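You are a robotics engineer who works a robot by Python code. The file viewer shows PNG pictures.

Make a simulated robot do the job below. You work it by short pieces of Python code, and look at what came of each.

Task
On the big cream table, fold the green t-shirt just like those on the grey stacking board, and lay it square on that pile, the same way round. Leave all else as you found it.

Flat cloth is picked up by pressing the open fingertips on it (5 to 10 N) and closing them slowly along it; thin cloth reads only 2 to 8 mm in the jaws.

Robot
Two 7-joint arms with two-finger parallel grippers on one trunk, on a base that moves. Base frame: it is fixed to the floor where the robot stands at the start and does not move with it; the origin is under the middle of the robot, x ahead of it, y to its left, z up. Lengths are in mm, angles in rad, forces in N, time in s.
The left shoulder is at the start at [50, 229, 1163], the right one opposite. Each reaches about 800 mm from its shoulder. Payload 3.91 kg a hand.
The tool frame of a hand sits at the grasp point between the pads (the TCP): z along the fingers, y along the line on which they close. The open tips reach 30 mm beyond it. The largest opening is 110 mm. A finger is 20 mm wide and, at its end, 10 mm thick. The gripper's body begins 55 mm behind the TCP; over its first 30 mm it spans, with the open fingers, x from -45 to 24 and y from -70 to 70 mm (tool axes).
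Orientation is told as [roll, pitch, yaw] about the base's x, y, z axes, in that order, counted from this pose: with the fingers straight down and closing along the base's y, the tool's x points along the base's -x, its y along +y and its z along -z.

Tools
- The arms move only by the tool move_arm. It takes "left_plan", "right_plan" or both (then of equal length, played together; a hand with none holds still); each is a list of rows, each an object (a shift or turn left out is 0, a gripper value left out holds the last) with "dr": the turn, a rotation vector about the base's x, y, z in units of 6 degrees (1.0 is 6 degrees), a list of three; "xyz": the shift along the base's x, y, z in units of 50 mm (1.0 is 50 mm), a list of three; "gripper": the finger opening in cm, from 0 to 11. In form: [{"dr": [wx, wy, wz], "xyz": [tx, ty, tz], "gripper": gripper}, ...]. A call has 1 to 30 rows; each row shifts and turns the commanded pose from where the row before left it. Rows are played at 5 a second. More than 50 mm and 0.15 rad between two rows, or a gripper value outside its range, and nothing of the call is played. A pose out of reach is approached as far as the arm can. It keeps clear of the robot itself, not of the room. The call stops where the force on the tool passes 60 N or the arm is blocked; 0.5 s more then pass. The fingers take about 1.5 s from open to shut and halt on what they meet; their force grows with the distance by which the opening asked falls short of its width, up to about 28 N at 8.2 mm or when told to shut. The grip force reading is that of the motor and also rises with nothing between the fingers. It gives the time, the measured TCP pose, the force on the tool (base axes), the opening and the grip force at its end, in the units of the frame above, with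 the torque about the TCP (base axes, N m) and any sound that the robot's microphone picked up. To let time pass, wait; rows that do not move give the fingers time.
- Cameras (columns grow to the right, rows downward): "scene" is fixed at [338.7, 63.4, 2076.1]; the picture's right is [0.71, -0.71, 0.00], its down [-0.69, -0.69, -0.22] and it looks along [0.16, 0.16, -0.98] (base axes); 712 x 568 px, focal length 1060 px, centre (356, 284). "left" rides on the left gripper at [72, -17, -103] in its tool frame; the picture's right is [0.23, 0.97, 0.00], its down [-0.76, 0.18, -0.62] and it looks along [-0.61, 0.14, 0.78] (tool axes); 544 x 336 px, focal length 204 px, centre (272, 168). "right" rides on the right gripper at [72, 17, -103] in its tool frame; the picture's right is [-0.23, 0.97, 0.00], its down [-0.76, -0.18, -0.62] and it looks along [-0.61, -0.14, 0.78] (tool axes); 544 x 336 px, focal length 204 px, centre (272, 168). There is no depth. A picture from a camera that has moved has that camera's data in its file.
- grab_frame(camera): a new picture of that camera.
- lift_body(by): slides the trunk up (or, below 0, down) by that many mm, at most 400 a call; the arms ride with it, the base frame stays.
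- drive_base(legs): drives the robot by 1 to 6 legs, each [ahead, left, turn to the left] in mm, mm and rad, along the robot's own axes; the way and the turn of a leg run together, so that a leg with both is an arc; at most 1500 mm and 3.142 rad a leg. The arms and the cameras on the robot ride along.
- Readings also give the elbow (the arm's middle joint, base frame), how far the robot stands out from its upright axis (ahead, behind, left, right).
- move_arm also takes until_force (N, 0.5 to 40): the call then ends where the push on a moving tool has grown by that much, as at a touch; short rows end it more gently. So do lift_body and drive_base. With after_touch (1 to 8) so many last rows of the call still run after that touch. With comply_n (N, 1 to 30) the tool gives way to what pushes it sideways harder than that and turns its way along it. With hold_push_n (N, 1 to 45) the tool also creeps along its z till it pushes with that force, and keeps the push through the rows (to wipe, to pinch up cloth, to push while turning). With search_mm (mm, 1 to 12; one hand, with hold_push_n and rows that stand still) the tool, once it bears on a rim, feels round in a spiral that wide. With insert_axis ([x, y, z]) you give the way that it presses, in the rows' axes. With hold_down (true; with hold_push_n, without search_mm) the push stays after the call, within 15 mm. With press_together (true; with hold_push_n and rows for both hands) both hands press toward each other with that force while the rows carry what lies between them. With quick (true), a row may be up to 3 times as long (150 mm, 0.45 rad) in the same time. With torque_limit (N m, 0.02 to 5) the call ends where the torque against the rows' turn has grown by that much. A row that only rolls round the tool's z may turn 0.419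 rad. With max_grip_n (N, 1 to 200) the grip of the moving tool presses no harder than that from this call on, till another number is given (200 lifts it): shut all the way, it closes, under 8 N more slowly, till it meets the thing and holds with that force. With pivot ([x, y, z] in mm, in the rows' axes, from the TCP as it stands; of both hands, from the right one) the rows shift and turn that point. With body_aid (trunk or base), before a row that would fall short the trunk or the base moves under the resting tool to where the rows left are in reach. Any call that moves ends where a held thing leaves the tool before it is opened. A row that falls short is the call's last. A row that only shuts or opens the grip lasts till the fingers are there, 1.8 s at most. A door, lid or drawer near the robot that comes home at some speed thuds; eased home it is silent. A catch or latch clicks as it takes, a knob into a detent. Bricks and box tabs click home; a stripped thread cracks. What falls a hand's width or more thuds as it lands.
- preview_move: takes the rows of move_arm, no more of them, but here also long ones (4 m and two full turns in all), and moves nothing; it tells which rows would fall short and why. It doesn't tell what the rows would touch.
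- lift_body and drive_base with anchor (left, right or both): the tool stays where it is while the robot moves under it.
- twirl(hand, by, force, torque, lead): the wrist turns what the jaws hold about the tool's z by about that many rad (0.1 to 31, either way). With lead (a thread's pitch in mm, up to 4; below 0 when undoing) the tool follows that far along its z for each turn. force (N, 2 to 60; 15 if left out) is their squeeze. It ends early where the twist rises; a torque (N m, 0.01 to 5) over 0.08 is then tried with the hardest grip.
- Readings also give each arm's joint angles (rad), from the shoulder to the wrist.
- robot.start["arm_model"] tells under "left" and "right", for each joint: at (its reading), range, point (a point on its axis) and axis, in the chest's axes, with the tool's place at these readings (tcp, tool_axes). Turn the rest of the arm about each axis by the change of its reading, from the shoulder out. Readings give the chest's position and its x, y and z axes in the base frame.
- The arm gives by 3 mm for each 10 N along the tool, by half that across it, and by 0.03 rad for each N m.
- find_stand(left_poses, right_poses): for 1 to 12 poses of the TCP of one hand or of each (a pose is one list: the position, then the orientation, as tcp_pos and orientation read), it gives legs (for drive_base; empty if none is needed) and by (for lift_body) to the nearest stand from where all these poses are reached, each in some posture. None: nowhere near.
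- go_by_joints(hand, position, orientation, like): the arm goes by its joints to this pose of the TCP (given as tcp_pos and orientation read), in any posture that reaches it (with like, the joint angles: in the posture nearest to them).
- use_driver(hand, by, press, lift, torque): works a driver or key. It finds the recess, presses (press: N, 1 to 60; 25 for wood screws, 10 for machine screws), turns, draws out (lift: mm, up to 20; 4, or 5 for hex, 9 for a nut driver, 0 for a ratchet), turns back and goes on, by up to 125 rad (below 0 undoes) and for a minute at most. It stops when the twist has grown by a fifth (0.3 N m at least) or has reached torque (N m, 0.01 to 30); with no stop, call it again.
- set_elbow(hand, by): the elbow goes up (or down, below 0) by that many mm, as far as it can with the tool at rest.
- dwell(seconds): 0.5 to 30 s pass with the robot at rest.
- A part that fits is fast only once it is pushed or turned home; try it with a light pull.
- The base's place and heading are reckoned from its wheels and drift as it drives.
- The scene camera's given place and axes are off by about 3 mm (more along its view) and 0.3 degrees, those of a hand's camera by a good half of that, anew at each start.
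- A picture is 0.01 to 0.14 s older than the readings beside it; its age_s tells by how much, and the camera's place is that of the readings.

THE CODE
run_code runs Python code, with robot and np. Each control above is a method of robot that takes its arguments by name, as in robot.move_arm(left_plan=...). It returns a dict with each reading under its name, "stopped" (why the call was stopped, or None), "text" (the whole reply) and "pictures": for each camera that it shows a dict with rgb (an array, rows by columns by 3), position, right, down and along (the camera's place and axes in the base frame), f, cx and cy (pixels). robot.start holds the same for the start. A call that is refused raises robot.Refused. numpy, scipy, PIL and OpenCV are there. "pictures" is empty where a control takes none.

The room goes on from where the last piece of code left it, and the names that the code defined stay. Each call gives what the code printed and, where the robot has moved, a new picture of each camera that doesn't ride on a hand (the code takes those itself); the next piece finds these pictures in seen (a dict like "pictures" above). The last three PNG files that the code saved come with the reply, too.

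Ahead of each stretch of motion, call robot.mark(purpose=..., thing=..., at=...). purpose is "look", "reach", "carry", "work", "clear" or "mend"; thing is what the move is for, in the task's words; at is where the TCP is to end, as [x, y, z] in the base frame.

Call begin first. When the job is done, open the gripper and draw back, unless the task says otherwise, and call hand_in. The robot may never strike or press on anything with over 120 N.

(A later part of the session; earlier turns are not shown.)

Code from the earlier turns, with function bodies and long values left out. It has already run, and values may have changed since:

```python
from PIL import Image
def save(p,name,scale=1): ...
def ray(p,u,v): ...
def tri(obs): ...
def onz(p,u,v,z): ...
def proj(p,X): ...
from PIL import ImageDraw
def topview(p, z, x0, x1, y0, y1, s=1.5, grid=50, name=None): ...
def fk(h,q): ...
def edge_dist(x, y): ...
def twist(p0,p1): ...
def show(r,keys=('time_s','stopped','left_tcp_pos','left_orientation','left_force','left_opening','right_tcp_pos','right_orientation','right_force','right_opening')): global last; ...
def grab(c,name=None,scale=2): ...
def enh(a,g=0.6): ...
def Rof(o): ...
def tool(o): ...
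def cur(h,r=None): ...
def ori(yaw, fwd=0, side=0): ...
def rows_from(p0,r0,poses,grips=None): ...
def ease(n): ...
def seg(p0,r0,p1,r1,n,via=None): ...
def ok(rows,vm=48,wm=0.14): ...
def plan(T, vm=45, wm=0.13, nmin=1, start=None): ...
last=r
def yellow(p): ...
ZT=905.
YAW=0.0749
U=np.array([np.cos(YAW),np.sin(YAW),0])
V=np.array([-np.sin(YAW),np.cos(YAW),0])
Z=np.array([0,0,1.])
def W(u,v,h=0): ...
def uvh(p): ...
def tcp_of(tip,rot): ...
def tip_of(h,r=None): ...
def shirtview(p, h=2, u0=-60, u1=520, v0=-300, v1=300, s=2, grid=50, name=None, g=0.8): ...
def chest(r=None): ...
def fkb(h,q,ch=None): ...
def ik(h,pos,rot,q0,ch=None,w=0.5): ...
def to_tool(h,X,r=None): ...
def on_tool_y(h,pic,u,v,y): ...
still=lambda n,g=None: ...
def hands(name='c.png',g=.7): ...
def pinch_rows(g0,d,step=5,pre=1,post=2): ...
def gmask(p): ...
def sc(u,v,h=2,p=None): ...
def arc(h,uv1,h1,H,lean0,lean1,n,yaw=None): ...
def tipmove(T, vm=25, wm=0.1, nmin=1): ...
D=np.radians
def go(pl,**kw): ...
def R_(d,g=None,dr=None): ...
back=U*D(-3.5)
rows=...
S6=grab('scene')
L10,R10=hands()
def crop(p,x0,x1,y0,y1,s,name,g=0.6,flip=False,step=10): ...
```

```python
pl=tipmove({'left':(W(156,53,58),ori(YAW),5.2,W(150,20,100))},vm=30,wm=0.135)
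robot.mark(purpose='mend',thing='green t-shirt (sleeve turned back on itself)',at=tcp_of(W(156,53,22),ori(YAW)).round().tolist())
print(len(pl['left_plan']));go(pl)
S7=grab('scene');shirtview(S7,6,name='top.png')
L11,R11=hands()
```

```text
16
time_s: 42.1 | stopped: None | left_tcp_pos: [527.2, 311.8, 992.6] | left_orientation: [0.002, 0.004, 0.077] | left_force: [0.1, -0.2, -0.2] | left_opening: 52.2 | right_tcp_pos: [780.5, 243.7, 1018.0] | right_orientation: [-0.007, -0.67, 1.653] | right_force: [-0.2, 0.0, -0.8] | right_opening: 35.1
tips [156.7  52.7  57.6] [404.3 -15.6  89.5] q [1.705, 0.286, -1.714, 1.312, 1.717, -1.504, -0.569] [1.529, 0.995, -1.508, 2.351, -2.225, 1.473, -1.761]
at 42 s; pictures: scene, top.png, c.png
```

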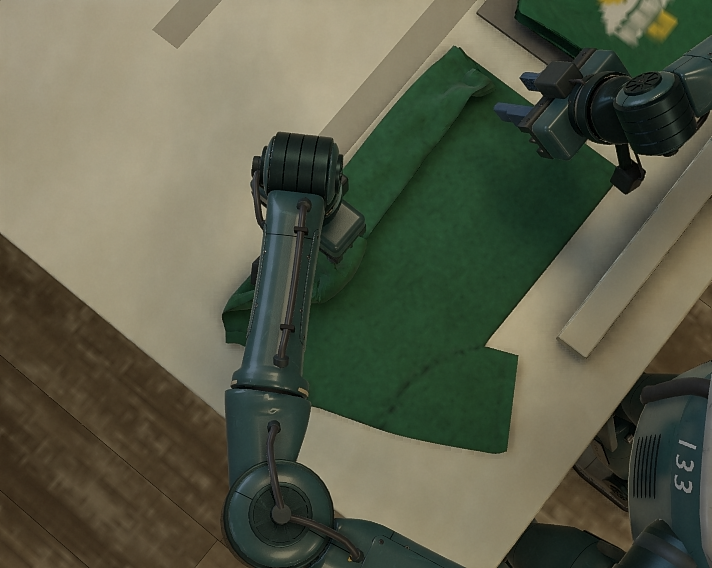

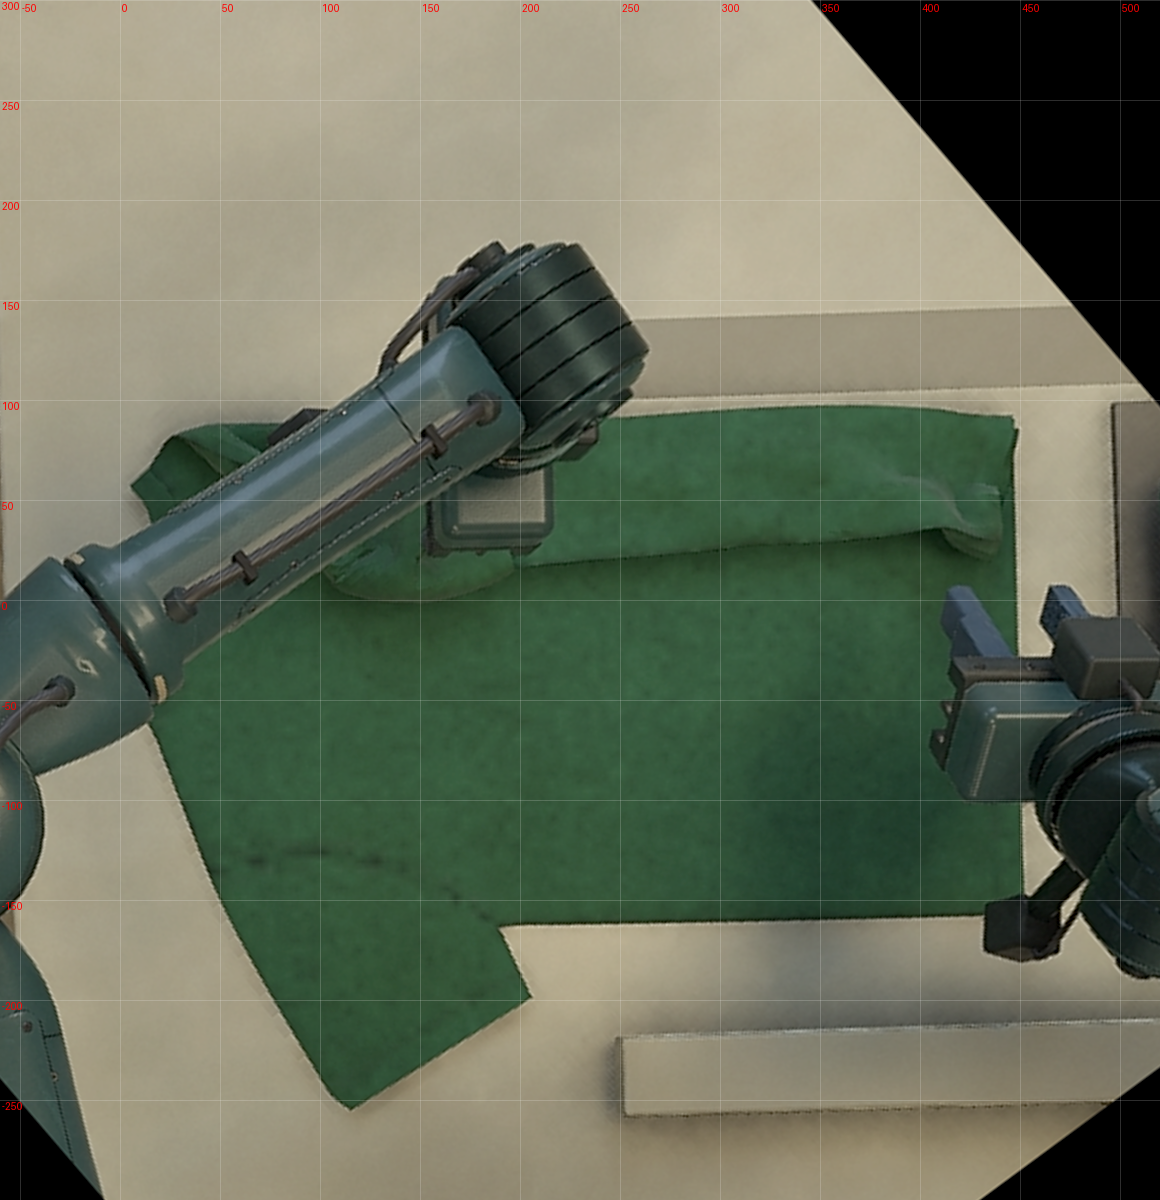

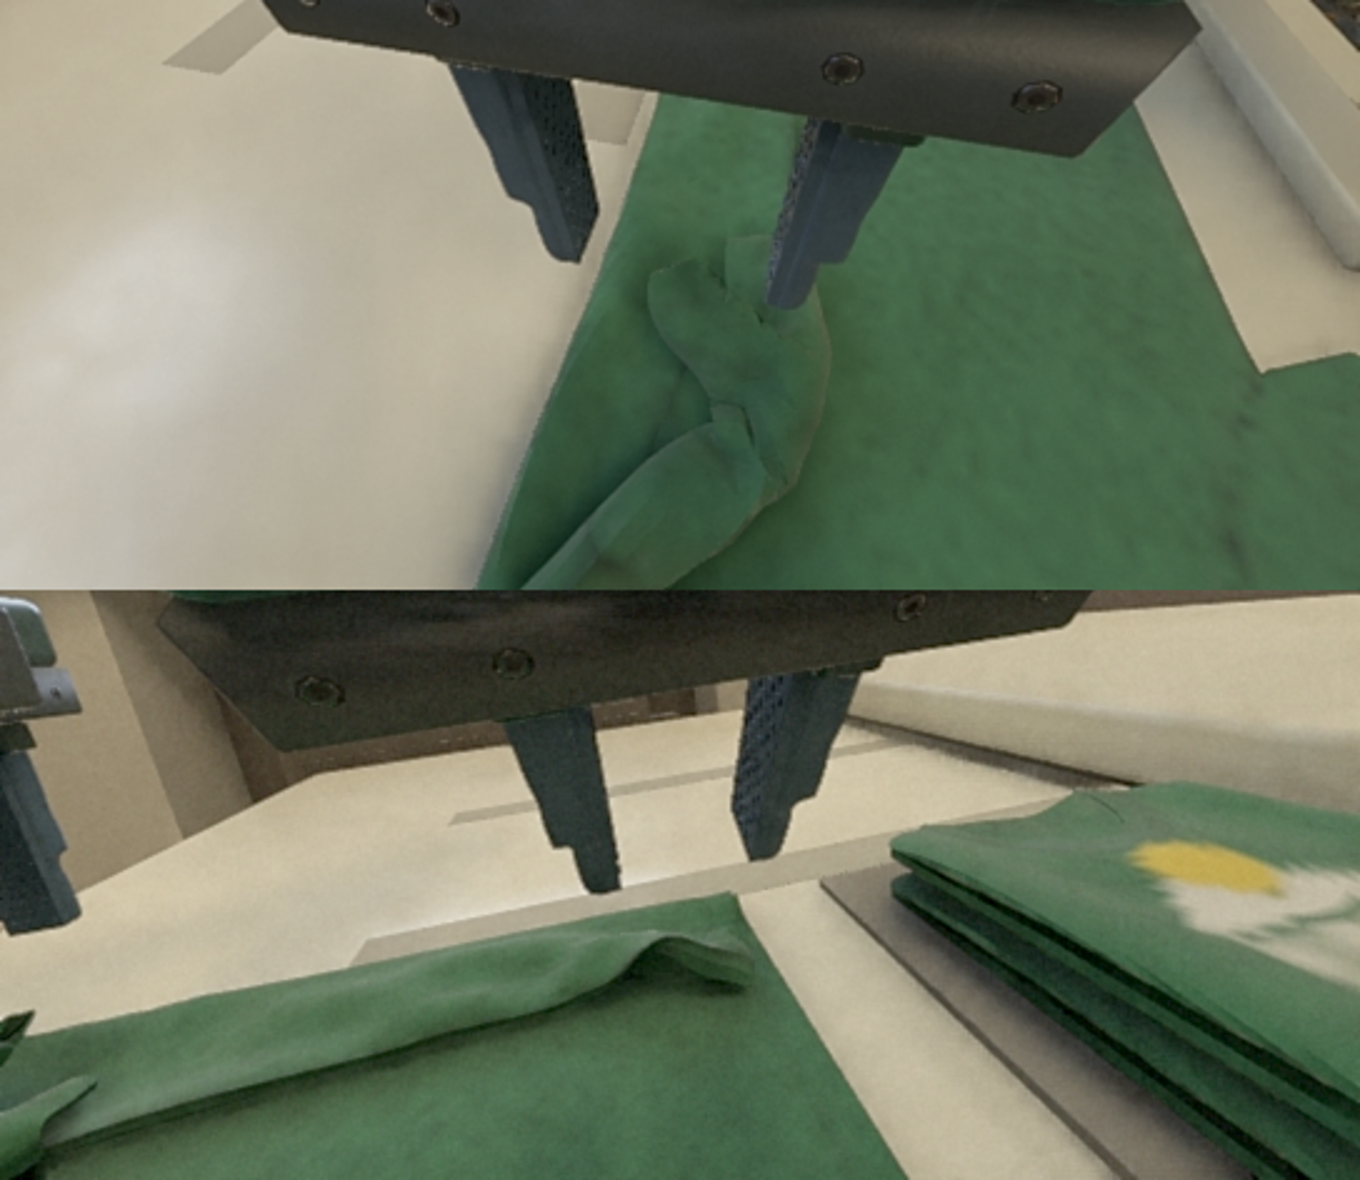

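```python
def hp(X,Y,bottom=False):
    if bottom:Y-=590
    return 543.5-X/2.5,335.5-(Y/2.5+100)
for n,a,b in [('far',(652,275),(308,235)),('near',(715,260),(320,235)),('corner',(727,237),(343,231)),('notch',(725,405),(314,276)),('loop',(797,485),(322,302))]:
    X,e=tri([(L11,*hp(*a)),(S6,*b)]);print(n,uvh(X),e,[uvh(onz(L11,*hp(*a),ZT+h)) for h in (15,25,35)])
print(uvh(tri([(L11,*hp(715,260)),(R11,529,67.5)])[0]),uvh(tri([(L11,*hp(652,275)),(R11,529,67.5)])[0]))
print('pit',uvh(onz(L11,*hp(1263,373),ZT)),sc(484.5,345.5), 'fold',uvh(onz(L11,*hp(478,588),ZT+5)),uvh(onz(L11,*hp(655,97),ZT+5)))
crop(L11,200,330,10,160,7,'b.png',0.8,True)
```

```text
far [149.3  58.8  54.2] [0.1, 0.1] [array([167.7,  65.4,  15. ]), array([163. ,  63.7,  25. ]), array([158.3,  62. ,  35. ])]
near [154.5  43.9  64.5] [3.2, 3.2] [array([179.4,  43.3,  15. ]), array([174. ,  42.9,  25. ]), array([168.7,  42.4,  35. ])]
corner [184.   39.3  25.3] [1.0, 1.0] [array([190.6,  40.6,  15. ]), array([184.6,  40.3,  25. ]), array([178.6,  40. ,  35. ])]
notch [125.   30.   23.9] [1.6, 1.6] [array([128.7,  30.4,  15. ]), array([126.2,  30.7,  25. ]), array([123.7,  31. ,  35. ])]
loop [110.5   5.2  11.7] [1.8, 1.8] [array([111.8,   5.8,  15. ]), array([110.3,   7.5,  25. ]), array([108.7,   9.2,  35. ])]
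[165.4  44.6  45.8] [154.7  60.1  41.3]
pit [ 187.9 -158.2    0. ] [ 190.8 -163.6] fold [67.7 89.8  5. ] [271.5  92.2   5. ]
at 42 s; pictures: b.png
```

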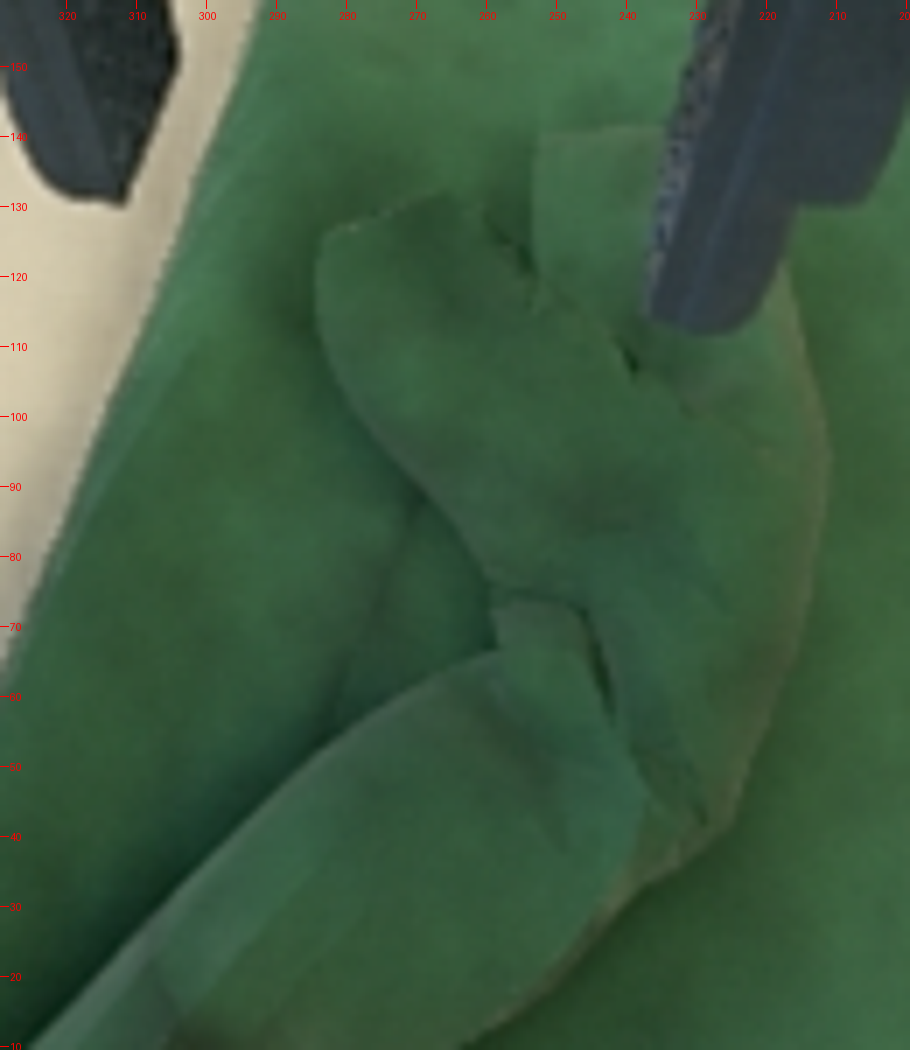

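```python
robot.mark(purpose='mend',thing='green t-shirt (pinch the sleeve tip)',at=tcp_of(W(152,40,21),ori(YAW)).round().tolist())
pl=tipmove({'left':(W(152,54,21),ori(YAW),5.2)},vm=14)
gs=[44,36,28,20,12,0]
pl['left_plan']+=[R_(-V*14/6,g) for g in gs]+still(2)
go(pl)
L12,R12=hands()
```

```text
time_s: 44.5 | stopped: None | left_tcp_pos: [522.8, 298.7, 955.6] | left_orientation: [0.002, -0.007, 0.072] | left_force: [0.0, 0.0, -0.1] | left_opening: 0.0 | right_tcp_pos: [780.5, 243.8, 1018.1] | right_orientation: [-0.007, -0.67, 1.653] | right_force: [-0.1, 0.1, -0.8] | right_opening: 35.1
tips [151.6  39.9  20.6] [404.4 -15.5  89.6] q [1.658, 0.326, -1.754, 1.393, 1.682, -1.428, -0.536] [1.531, 0.997, -1.508, 2.351, -2.224, 1.475, -1.761]
at 45 s; pictures: scene, c.png
```

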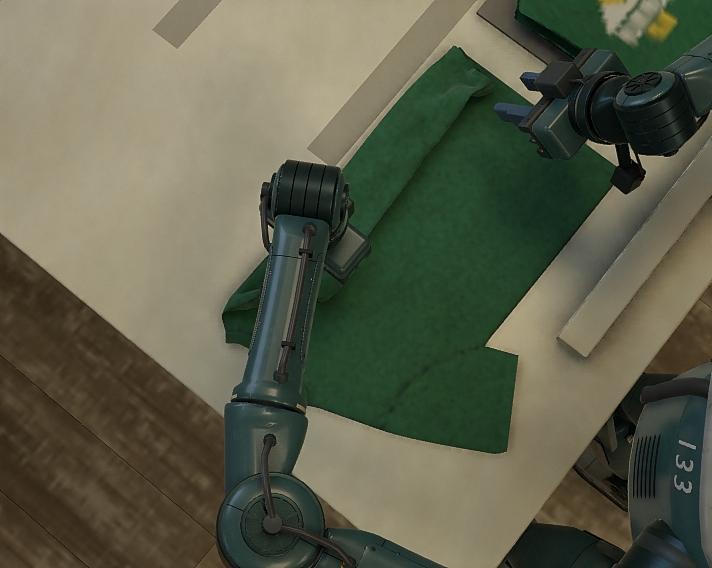

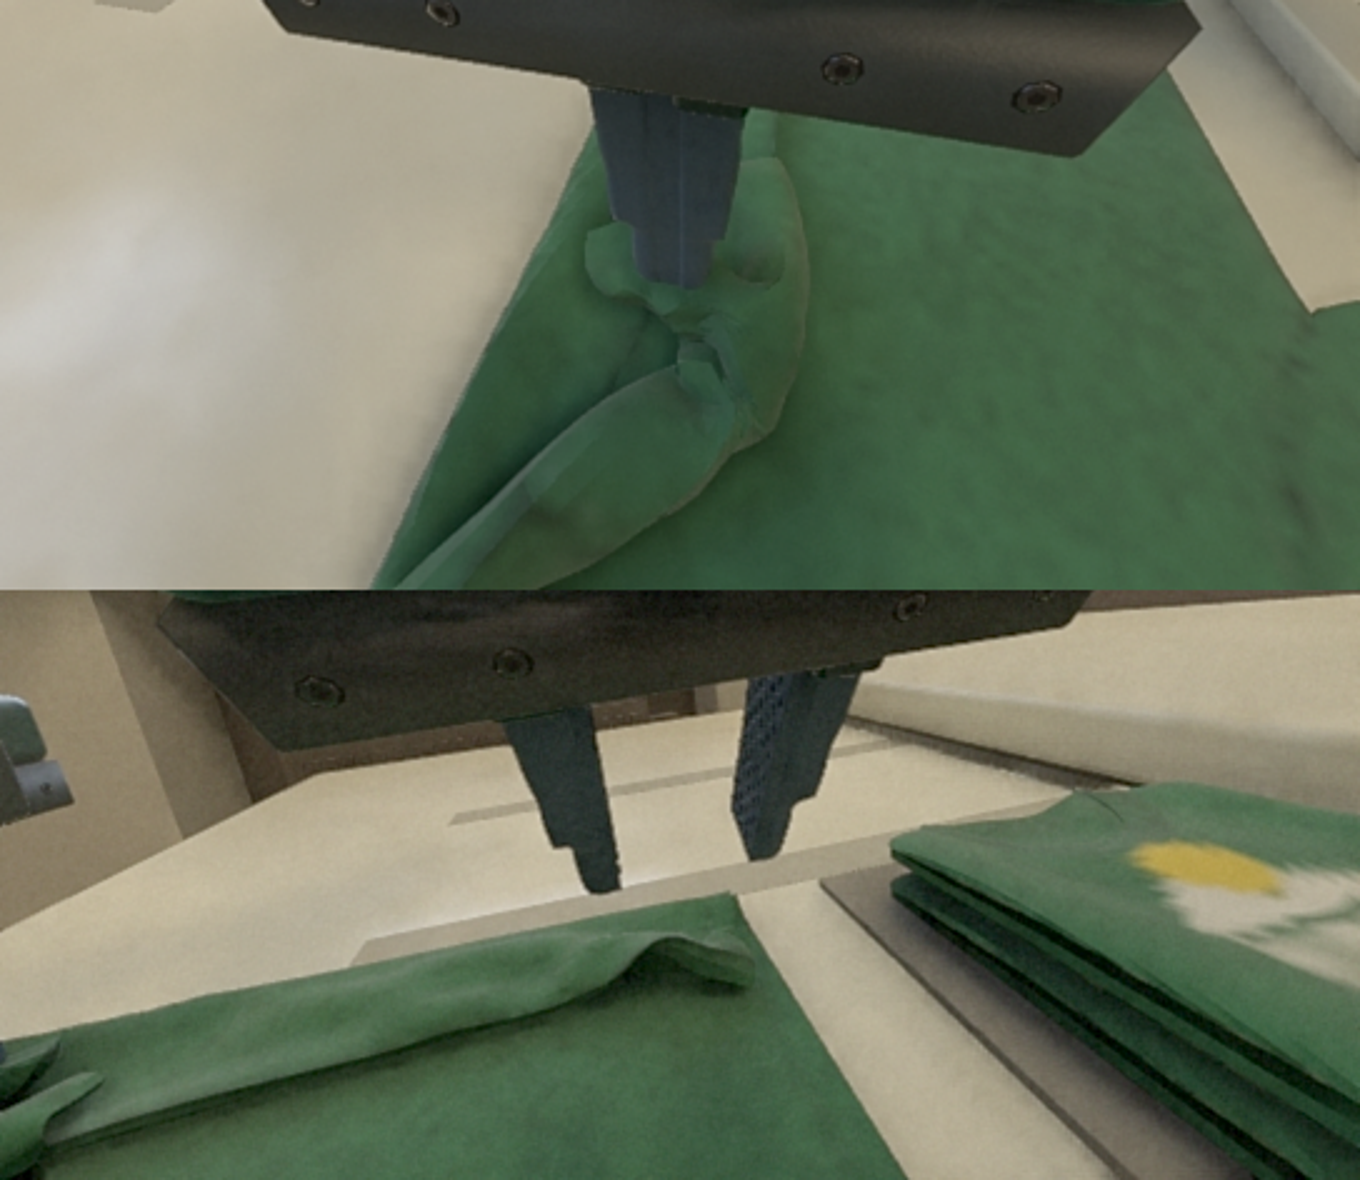

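```python
def path_rows(h,pts,grips=None):
    return rows_from(*cur(h),[(tcp_of(t,rq),rq) for t,rq in pts],grips)
sd=lambda a:ori(YAW,0,D(a))
pts=[(W(152,41,33),sd(-2)),(W(154,49,47),sd(-6)),(W(158,66,52),sd(-10)),(W(162,81,44),sd(-13)),(W(163,85,29),sd(-14)),(W(162,82,18),sd(-14)),
     (W(159,70,14),sd(-14)),(W(155,57,12),sd(-13)),(W(150,44,11),sd(-11)),(W(145,31,11),sd(-8)),(W(141,18,11),sd(-5)),(W(138,5,11),sd(-2)),(W(135,-8,11),sd(1))]
robot.mark(purpose='mend',thing='green t-shirt (stroke the sleeve out)',at=tcp_of(W(135,-8,11),sd(1)).round().tolist())
go(dict(left_plan=path_rows('left',pts)),until_force=4)
S8=grab('scene');shirtview(S8,6,name='top.png')
L13,R13=hands()
```

```text
time_s: 52.8 | stopped: None | left_tcp_pos: [510.2, 249.3, 946.9] | left_orientation: [0.017, -0.003, 0.073] | left_force: [0.0, 0.1, -0.1] | left_opening: 0.0 | right_tcp_pos: [780.7, 243.7, 1018.0] | right_orientation: [-0.007, -0.67, 1.655] | right_force: [-0.3, -0.1, -0.8] | right_opening: 35.1
tips [135.2  -7.9  11.9] [404.5 -15.6  89.5] q [1.665, 0.45, -1.773, 1.663, 1.628, -1.393, -0.384] [1.529, 0.997, -1.508, 2.351, -2.225, 1.473, -1.761]
at 53 s; pictures: scene, top.png, c.png
```

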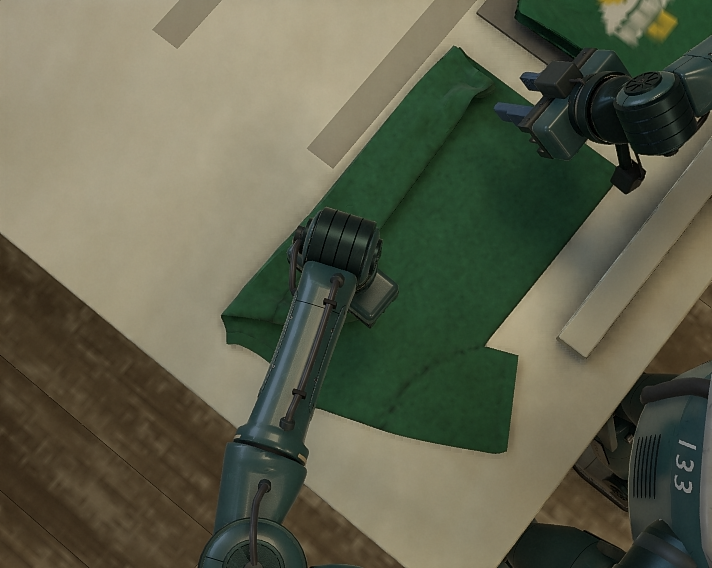

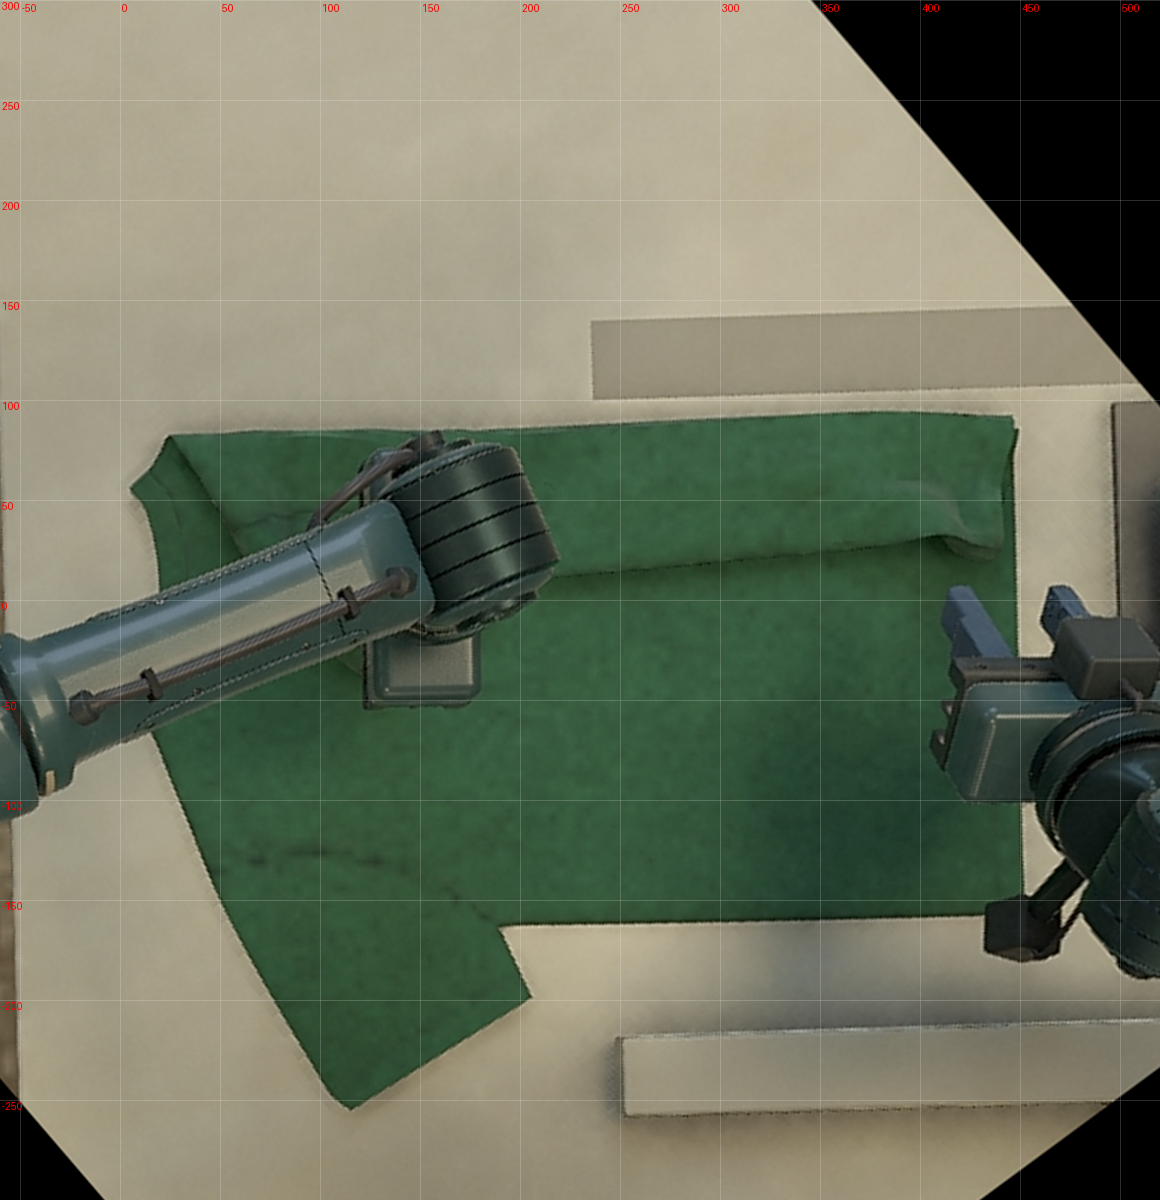

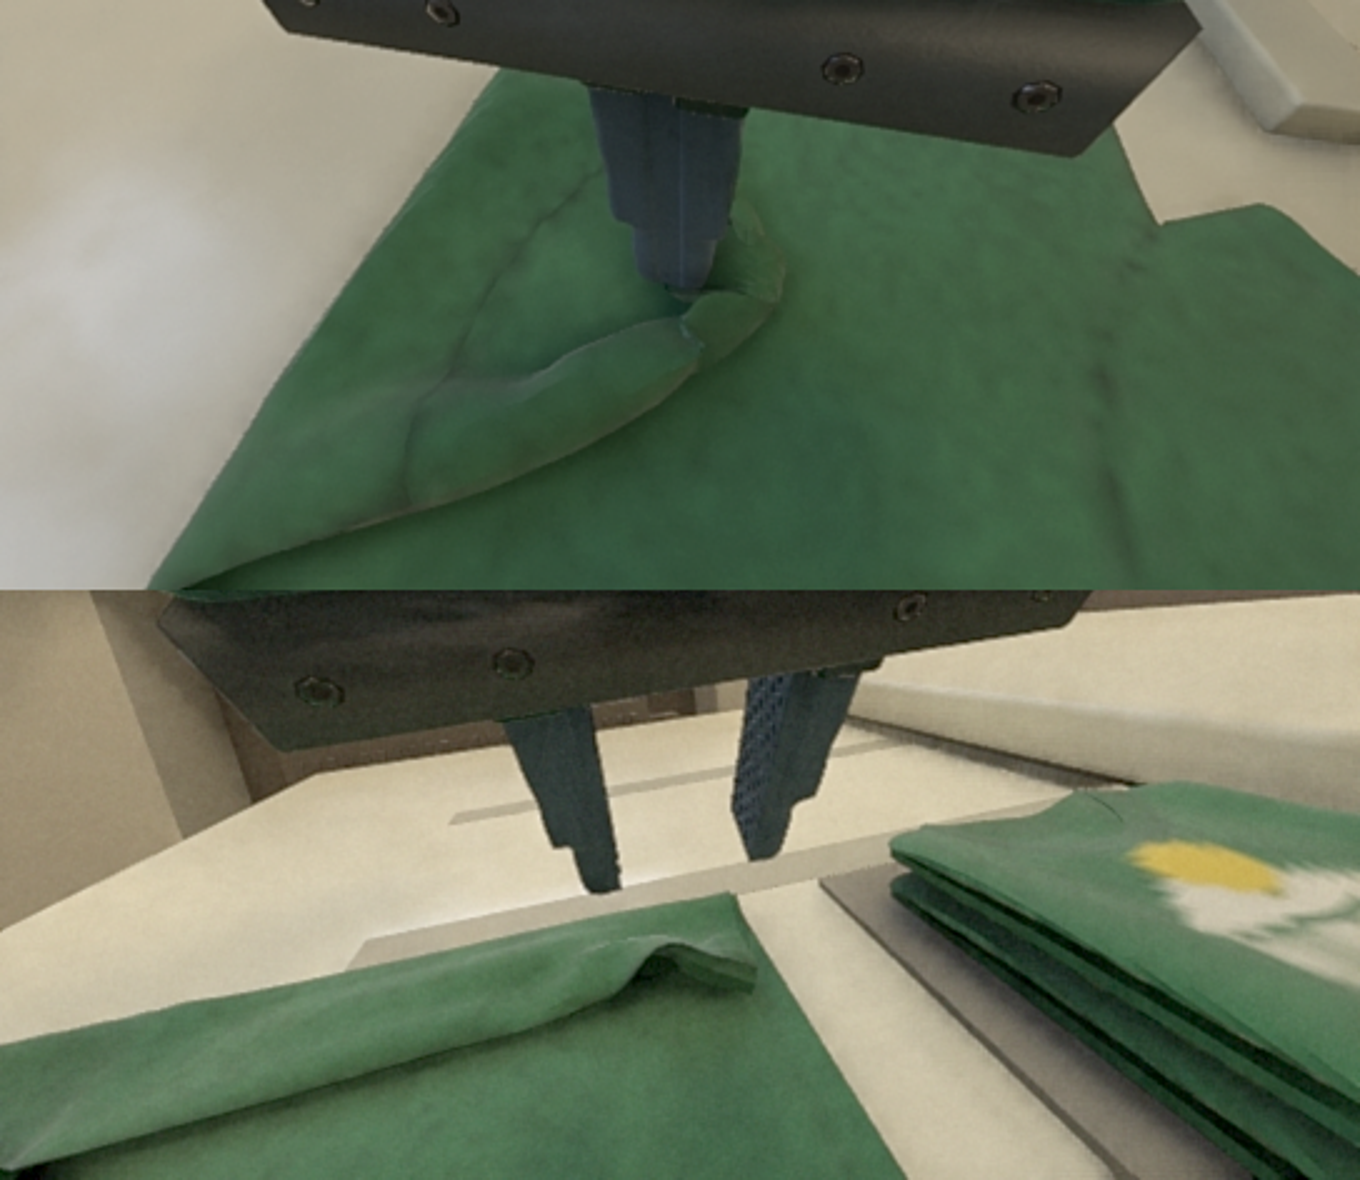

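```python
crop(L13,200,400,20,170,6,'b.png',0.8,True)
shirtview(L13,8,20,260,-100,110,4,10,'a.png',0.6)
```

```text
at 53 s; pictures: b.png, a.png
```

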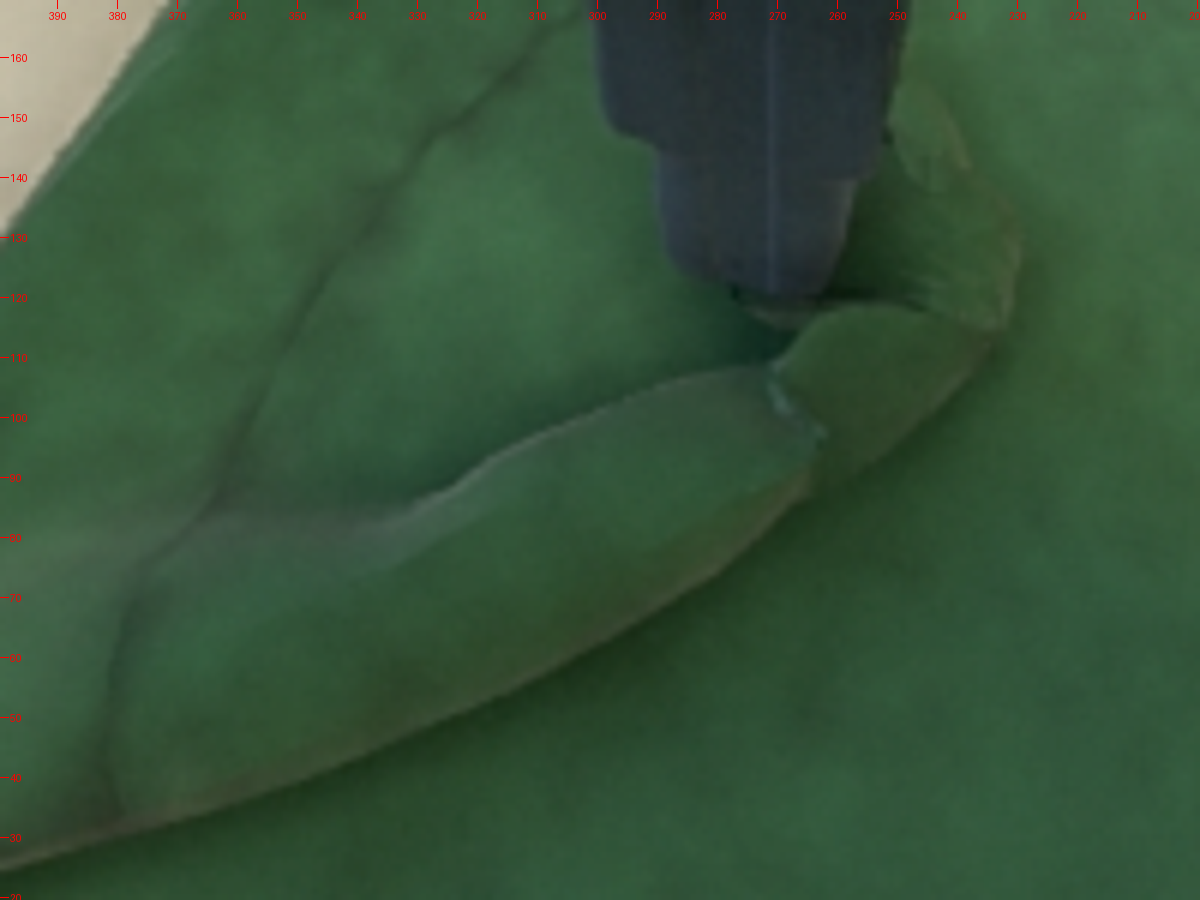

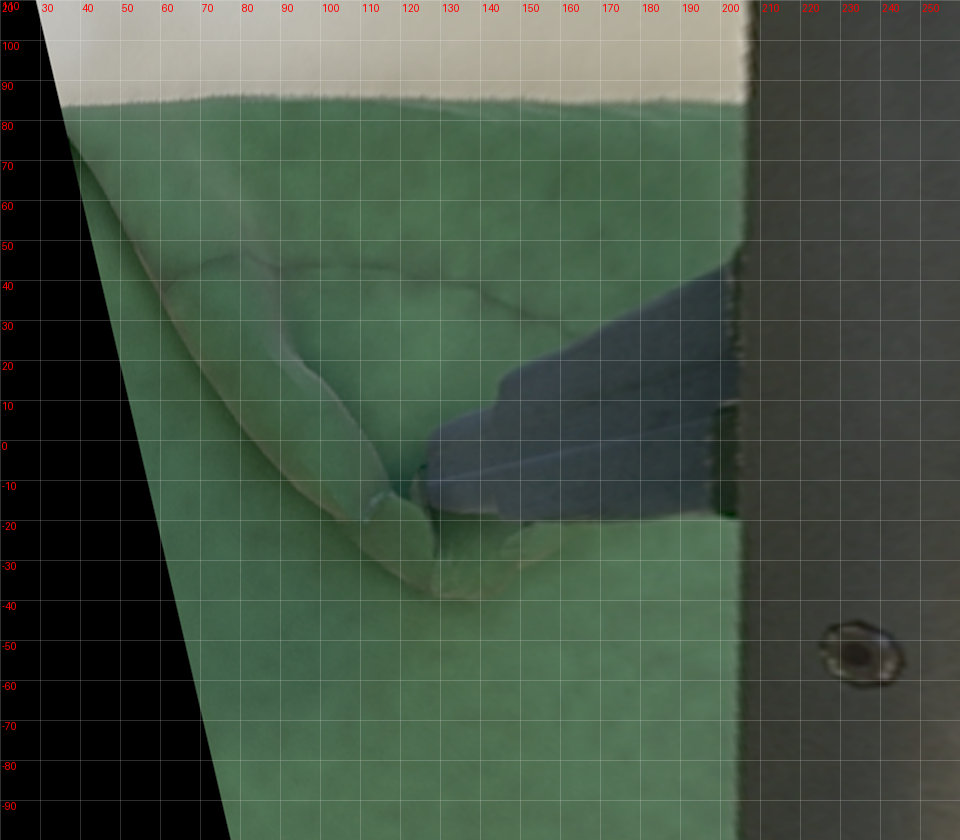

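```python
pts=[(W(135-23*s,-8-88*s,11),sd(1+10*s)) for s in np.arange(1,9)/8]+[(W(110,-108,19),sd(11)),(W(110,-118,36),sd(9)),(W(110,-126,56),sd(6))]
robot.mark(purpose='mend',thing='green t-shirt (stroke the sleeve out)',at=tcp_of(*pts[-1]).round().tolist())
go(dict(left_plan=path_rows('left',pts)))
S9=grab('scene');shirtview(S9,6,name='top.png')
L14,R14=hands()
```

```text
time_s: 55.6 | stopped: None | left_tcp_pos: [493.9, 127.3, 991.3] | left_orientation: [0.108, 0.004, 0.075] | left_force: [0.1, -0.2, -0.4] | left_opening: 0.0 | right_tcp_pos: [781.0, 243.8, 1017.8] | right_orientation: [-0.007, -0.67, 1.653] | right_force: [-0.1, 0.1, -0.8] | right_opening: 35.1
tips [ 109.6 -125.6   56.5] [404.9 -15.6  89.3] q [1.803, 0.651, -1.744, 2.236, 1.59, -1.436, -0.009] [1.529, 0.997, -1.508, 2.351, -2.225, 1.473, -1.761]
at 56 s; pictures: scene, top.png, c.png
```

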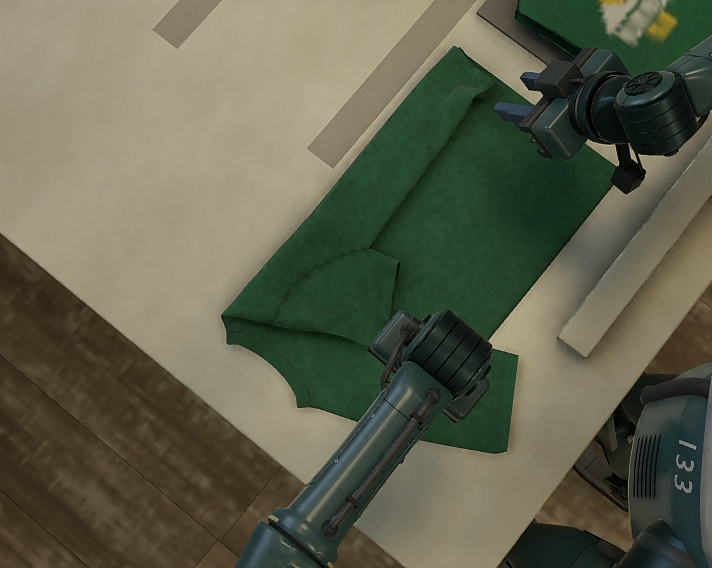

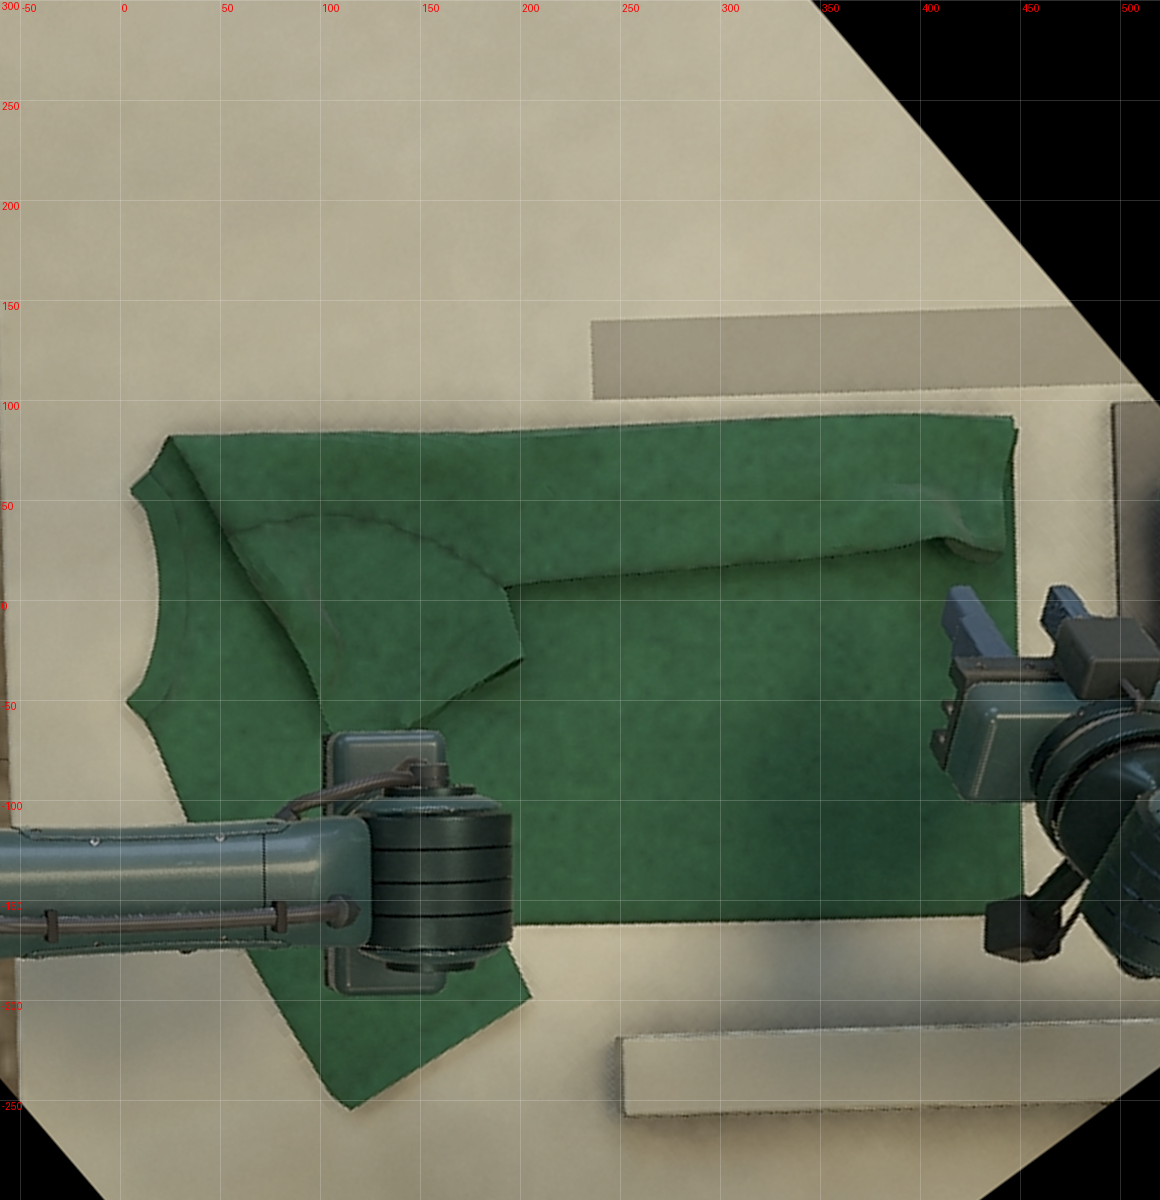

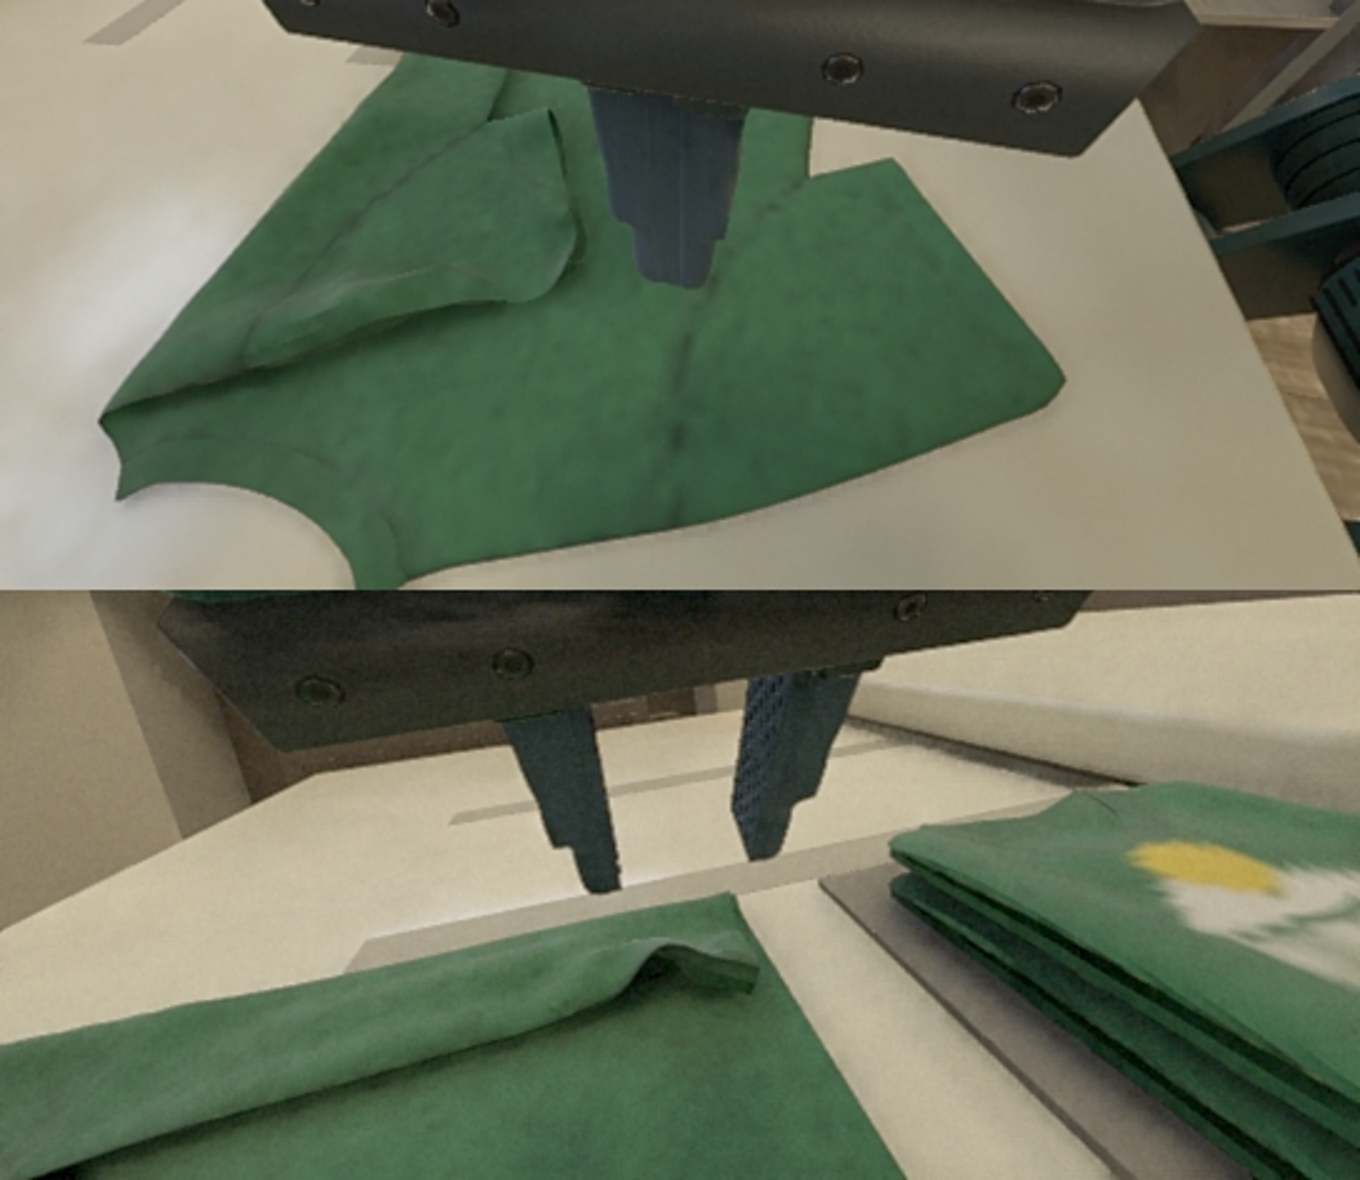

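```python
print('tip in left frame',uvh(onz(L14,*hp(1065,380),ZT+1)),'corner',uvh(onz(L14,*hp(893,158),ZT+1)),'far tip',uvh(onz(L14,*hp(545,295),ZT+6)))
robot.mark(purpose='reach',thing='green t-shirt (near sleeve and hem corner)',at=tcp_of(W(121,-228,0),ori(YAW)).round().tolist())
r=robot.lift_body(by=105,anchor='both');show(r);print(r['chest position'],r['left_elbow'],r['right_elbow'])
pl=tipmove({'left':(W(121,-228,30),ori(YAW),3.2),'right':(W(436,-138,36),ori(YAW),2.8,W(420,-100,95))},vm=35,wm=0.135)
print(len(pl['left_plan']))
if go(pl):
    L15,R15=hands()
    shirtview(L15,0,20,260,-300,-130,4,10,'a.png');shirtview(R15,6,320,560,-230,-60,4,10,'b.png')
```

```text
tip in left frame [ 114.8 -250.9    1. ] corner [ 205.5 -199.6    1. ] far tip [109.6 -65.5   6. ]
time_s: 57.9 | stopped: None | left_tcp_pos: [494.8, 127.2, 990.1] | left_orientation: [0.106, 0.003, 0.08] | left_force: [0.2, 0.0, -0.1] | left_opening: 0.0 | right_tcp_pos: [781.3, 243.6, 1017.0] | right_orientation: [-0.005, -0.67, 1.651] | right_force: [-0.4, -0.1, -0.8] | right_opening: 35.1
[627.4, -208.5, 1267.9] [212.0, 73.0, 1269.1] [1080.0, 64.8, 1216.0]
16
time_s: 61.5 | stopped: None | left_tcp_pos: [512.8, 29.6, 965.4] | left_orientation: [0.0, 0.004, 0.073] | left_force: [0.0, 0.1, -0.2] | left_opening: 31.8 | right_tcp_pos: [820.1, 143.4, 971.4] | right_orientation: [0.002, -0.004, 0.076] | right_force: [-0.1, -0.2, -0.1] | right_opening: 28.1
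tips [ 121.2 -227.7   30.4] [ 436.4 -137.2   36.4] q [1.484, 0.539, -1.974, 2.377, 1.189, -1.326, 0.319] [1.045, 1.056, -1.382, 2.236, -1.941, 1.517, -0.396]
at 62 s; pictures: scene, c.png, a.png, b.png
```

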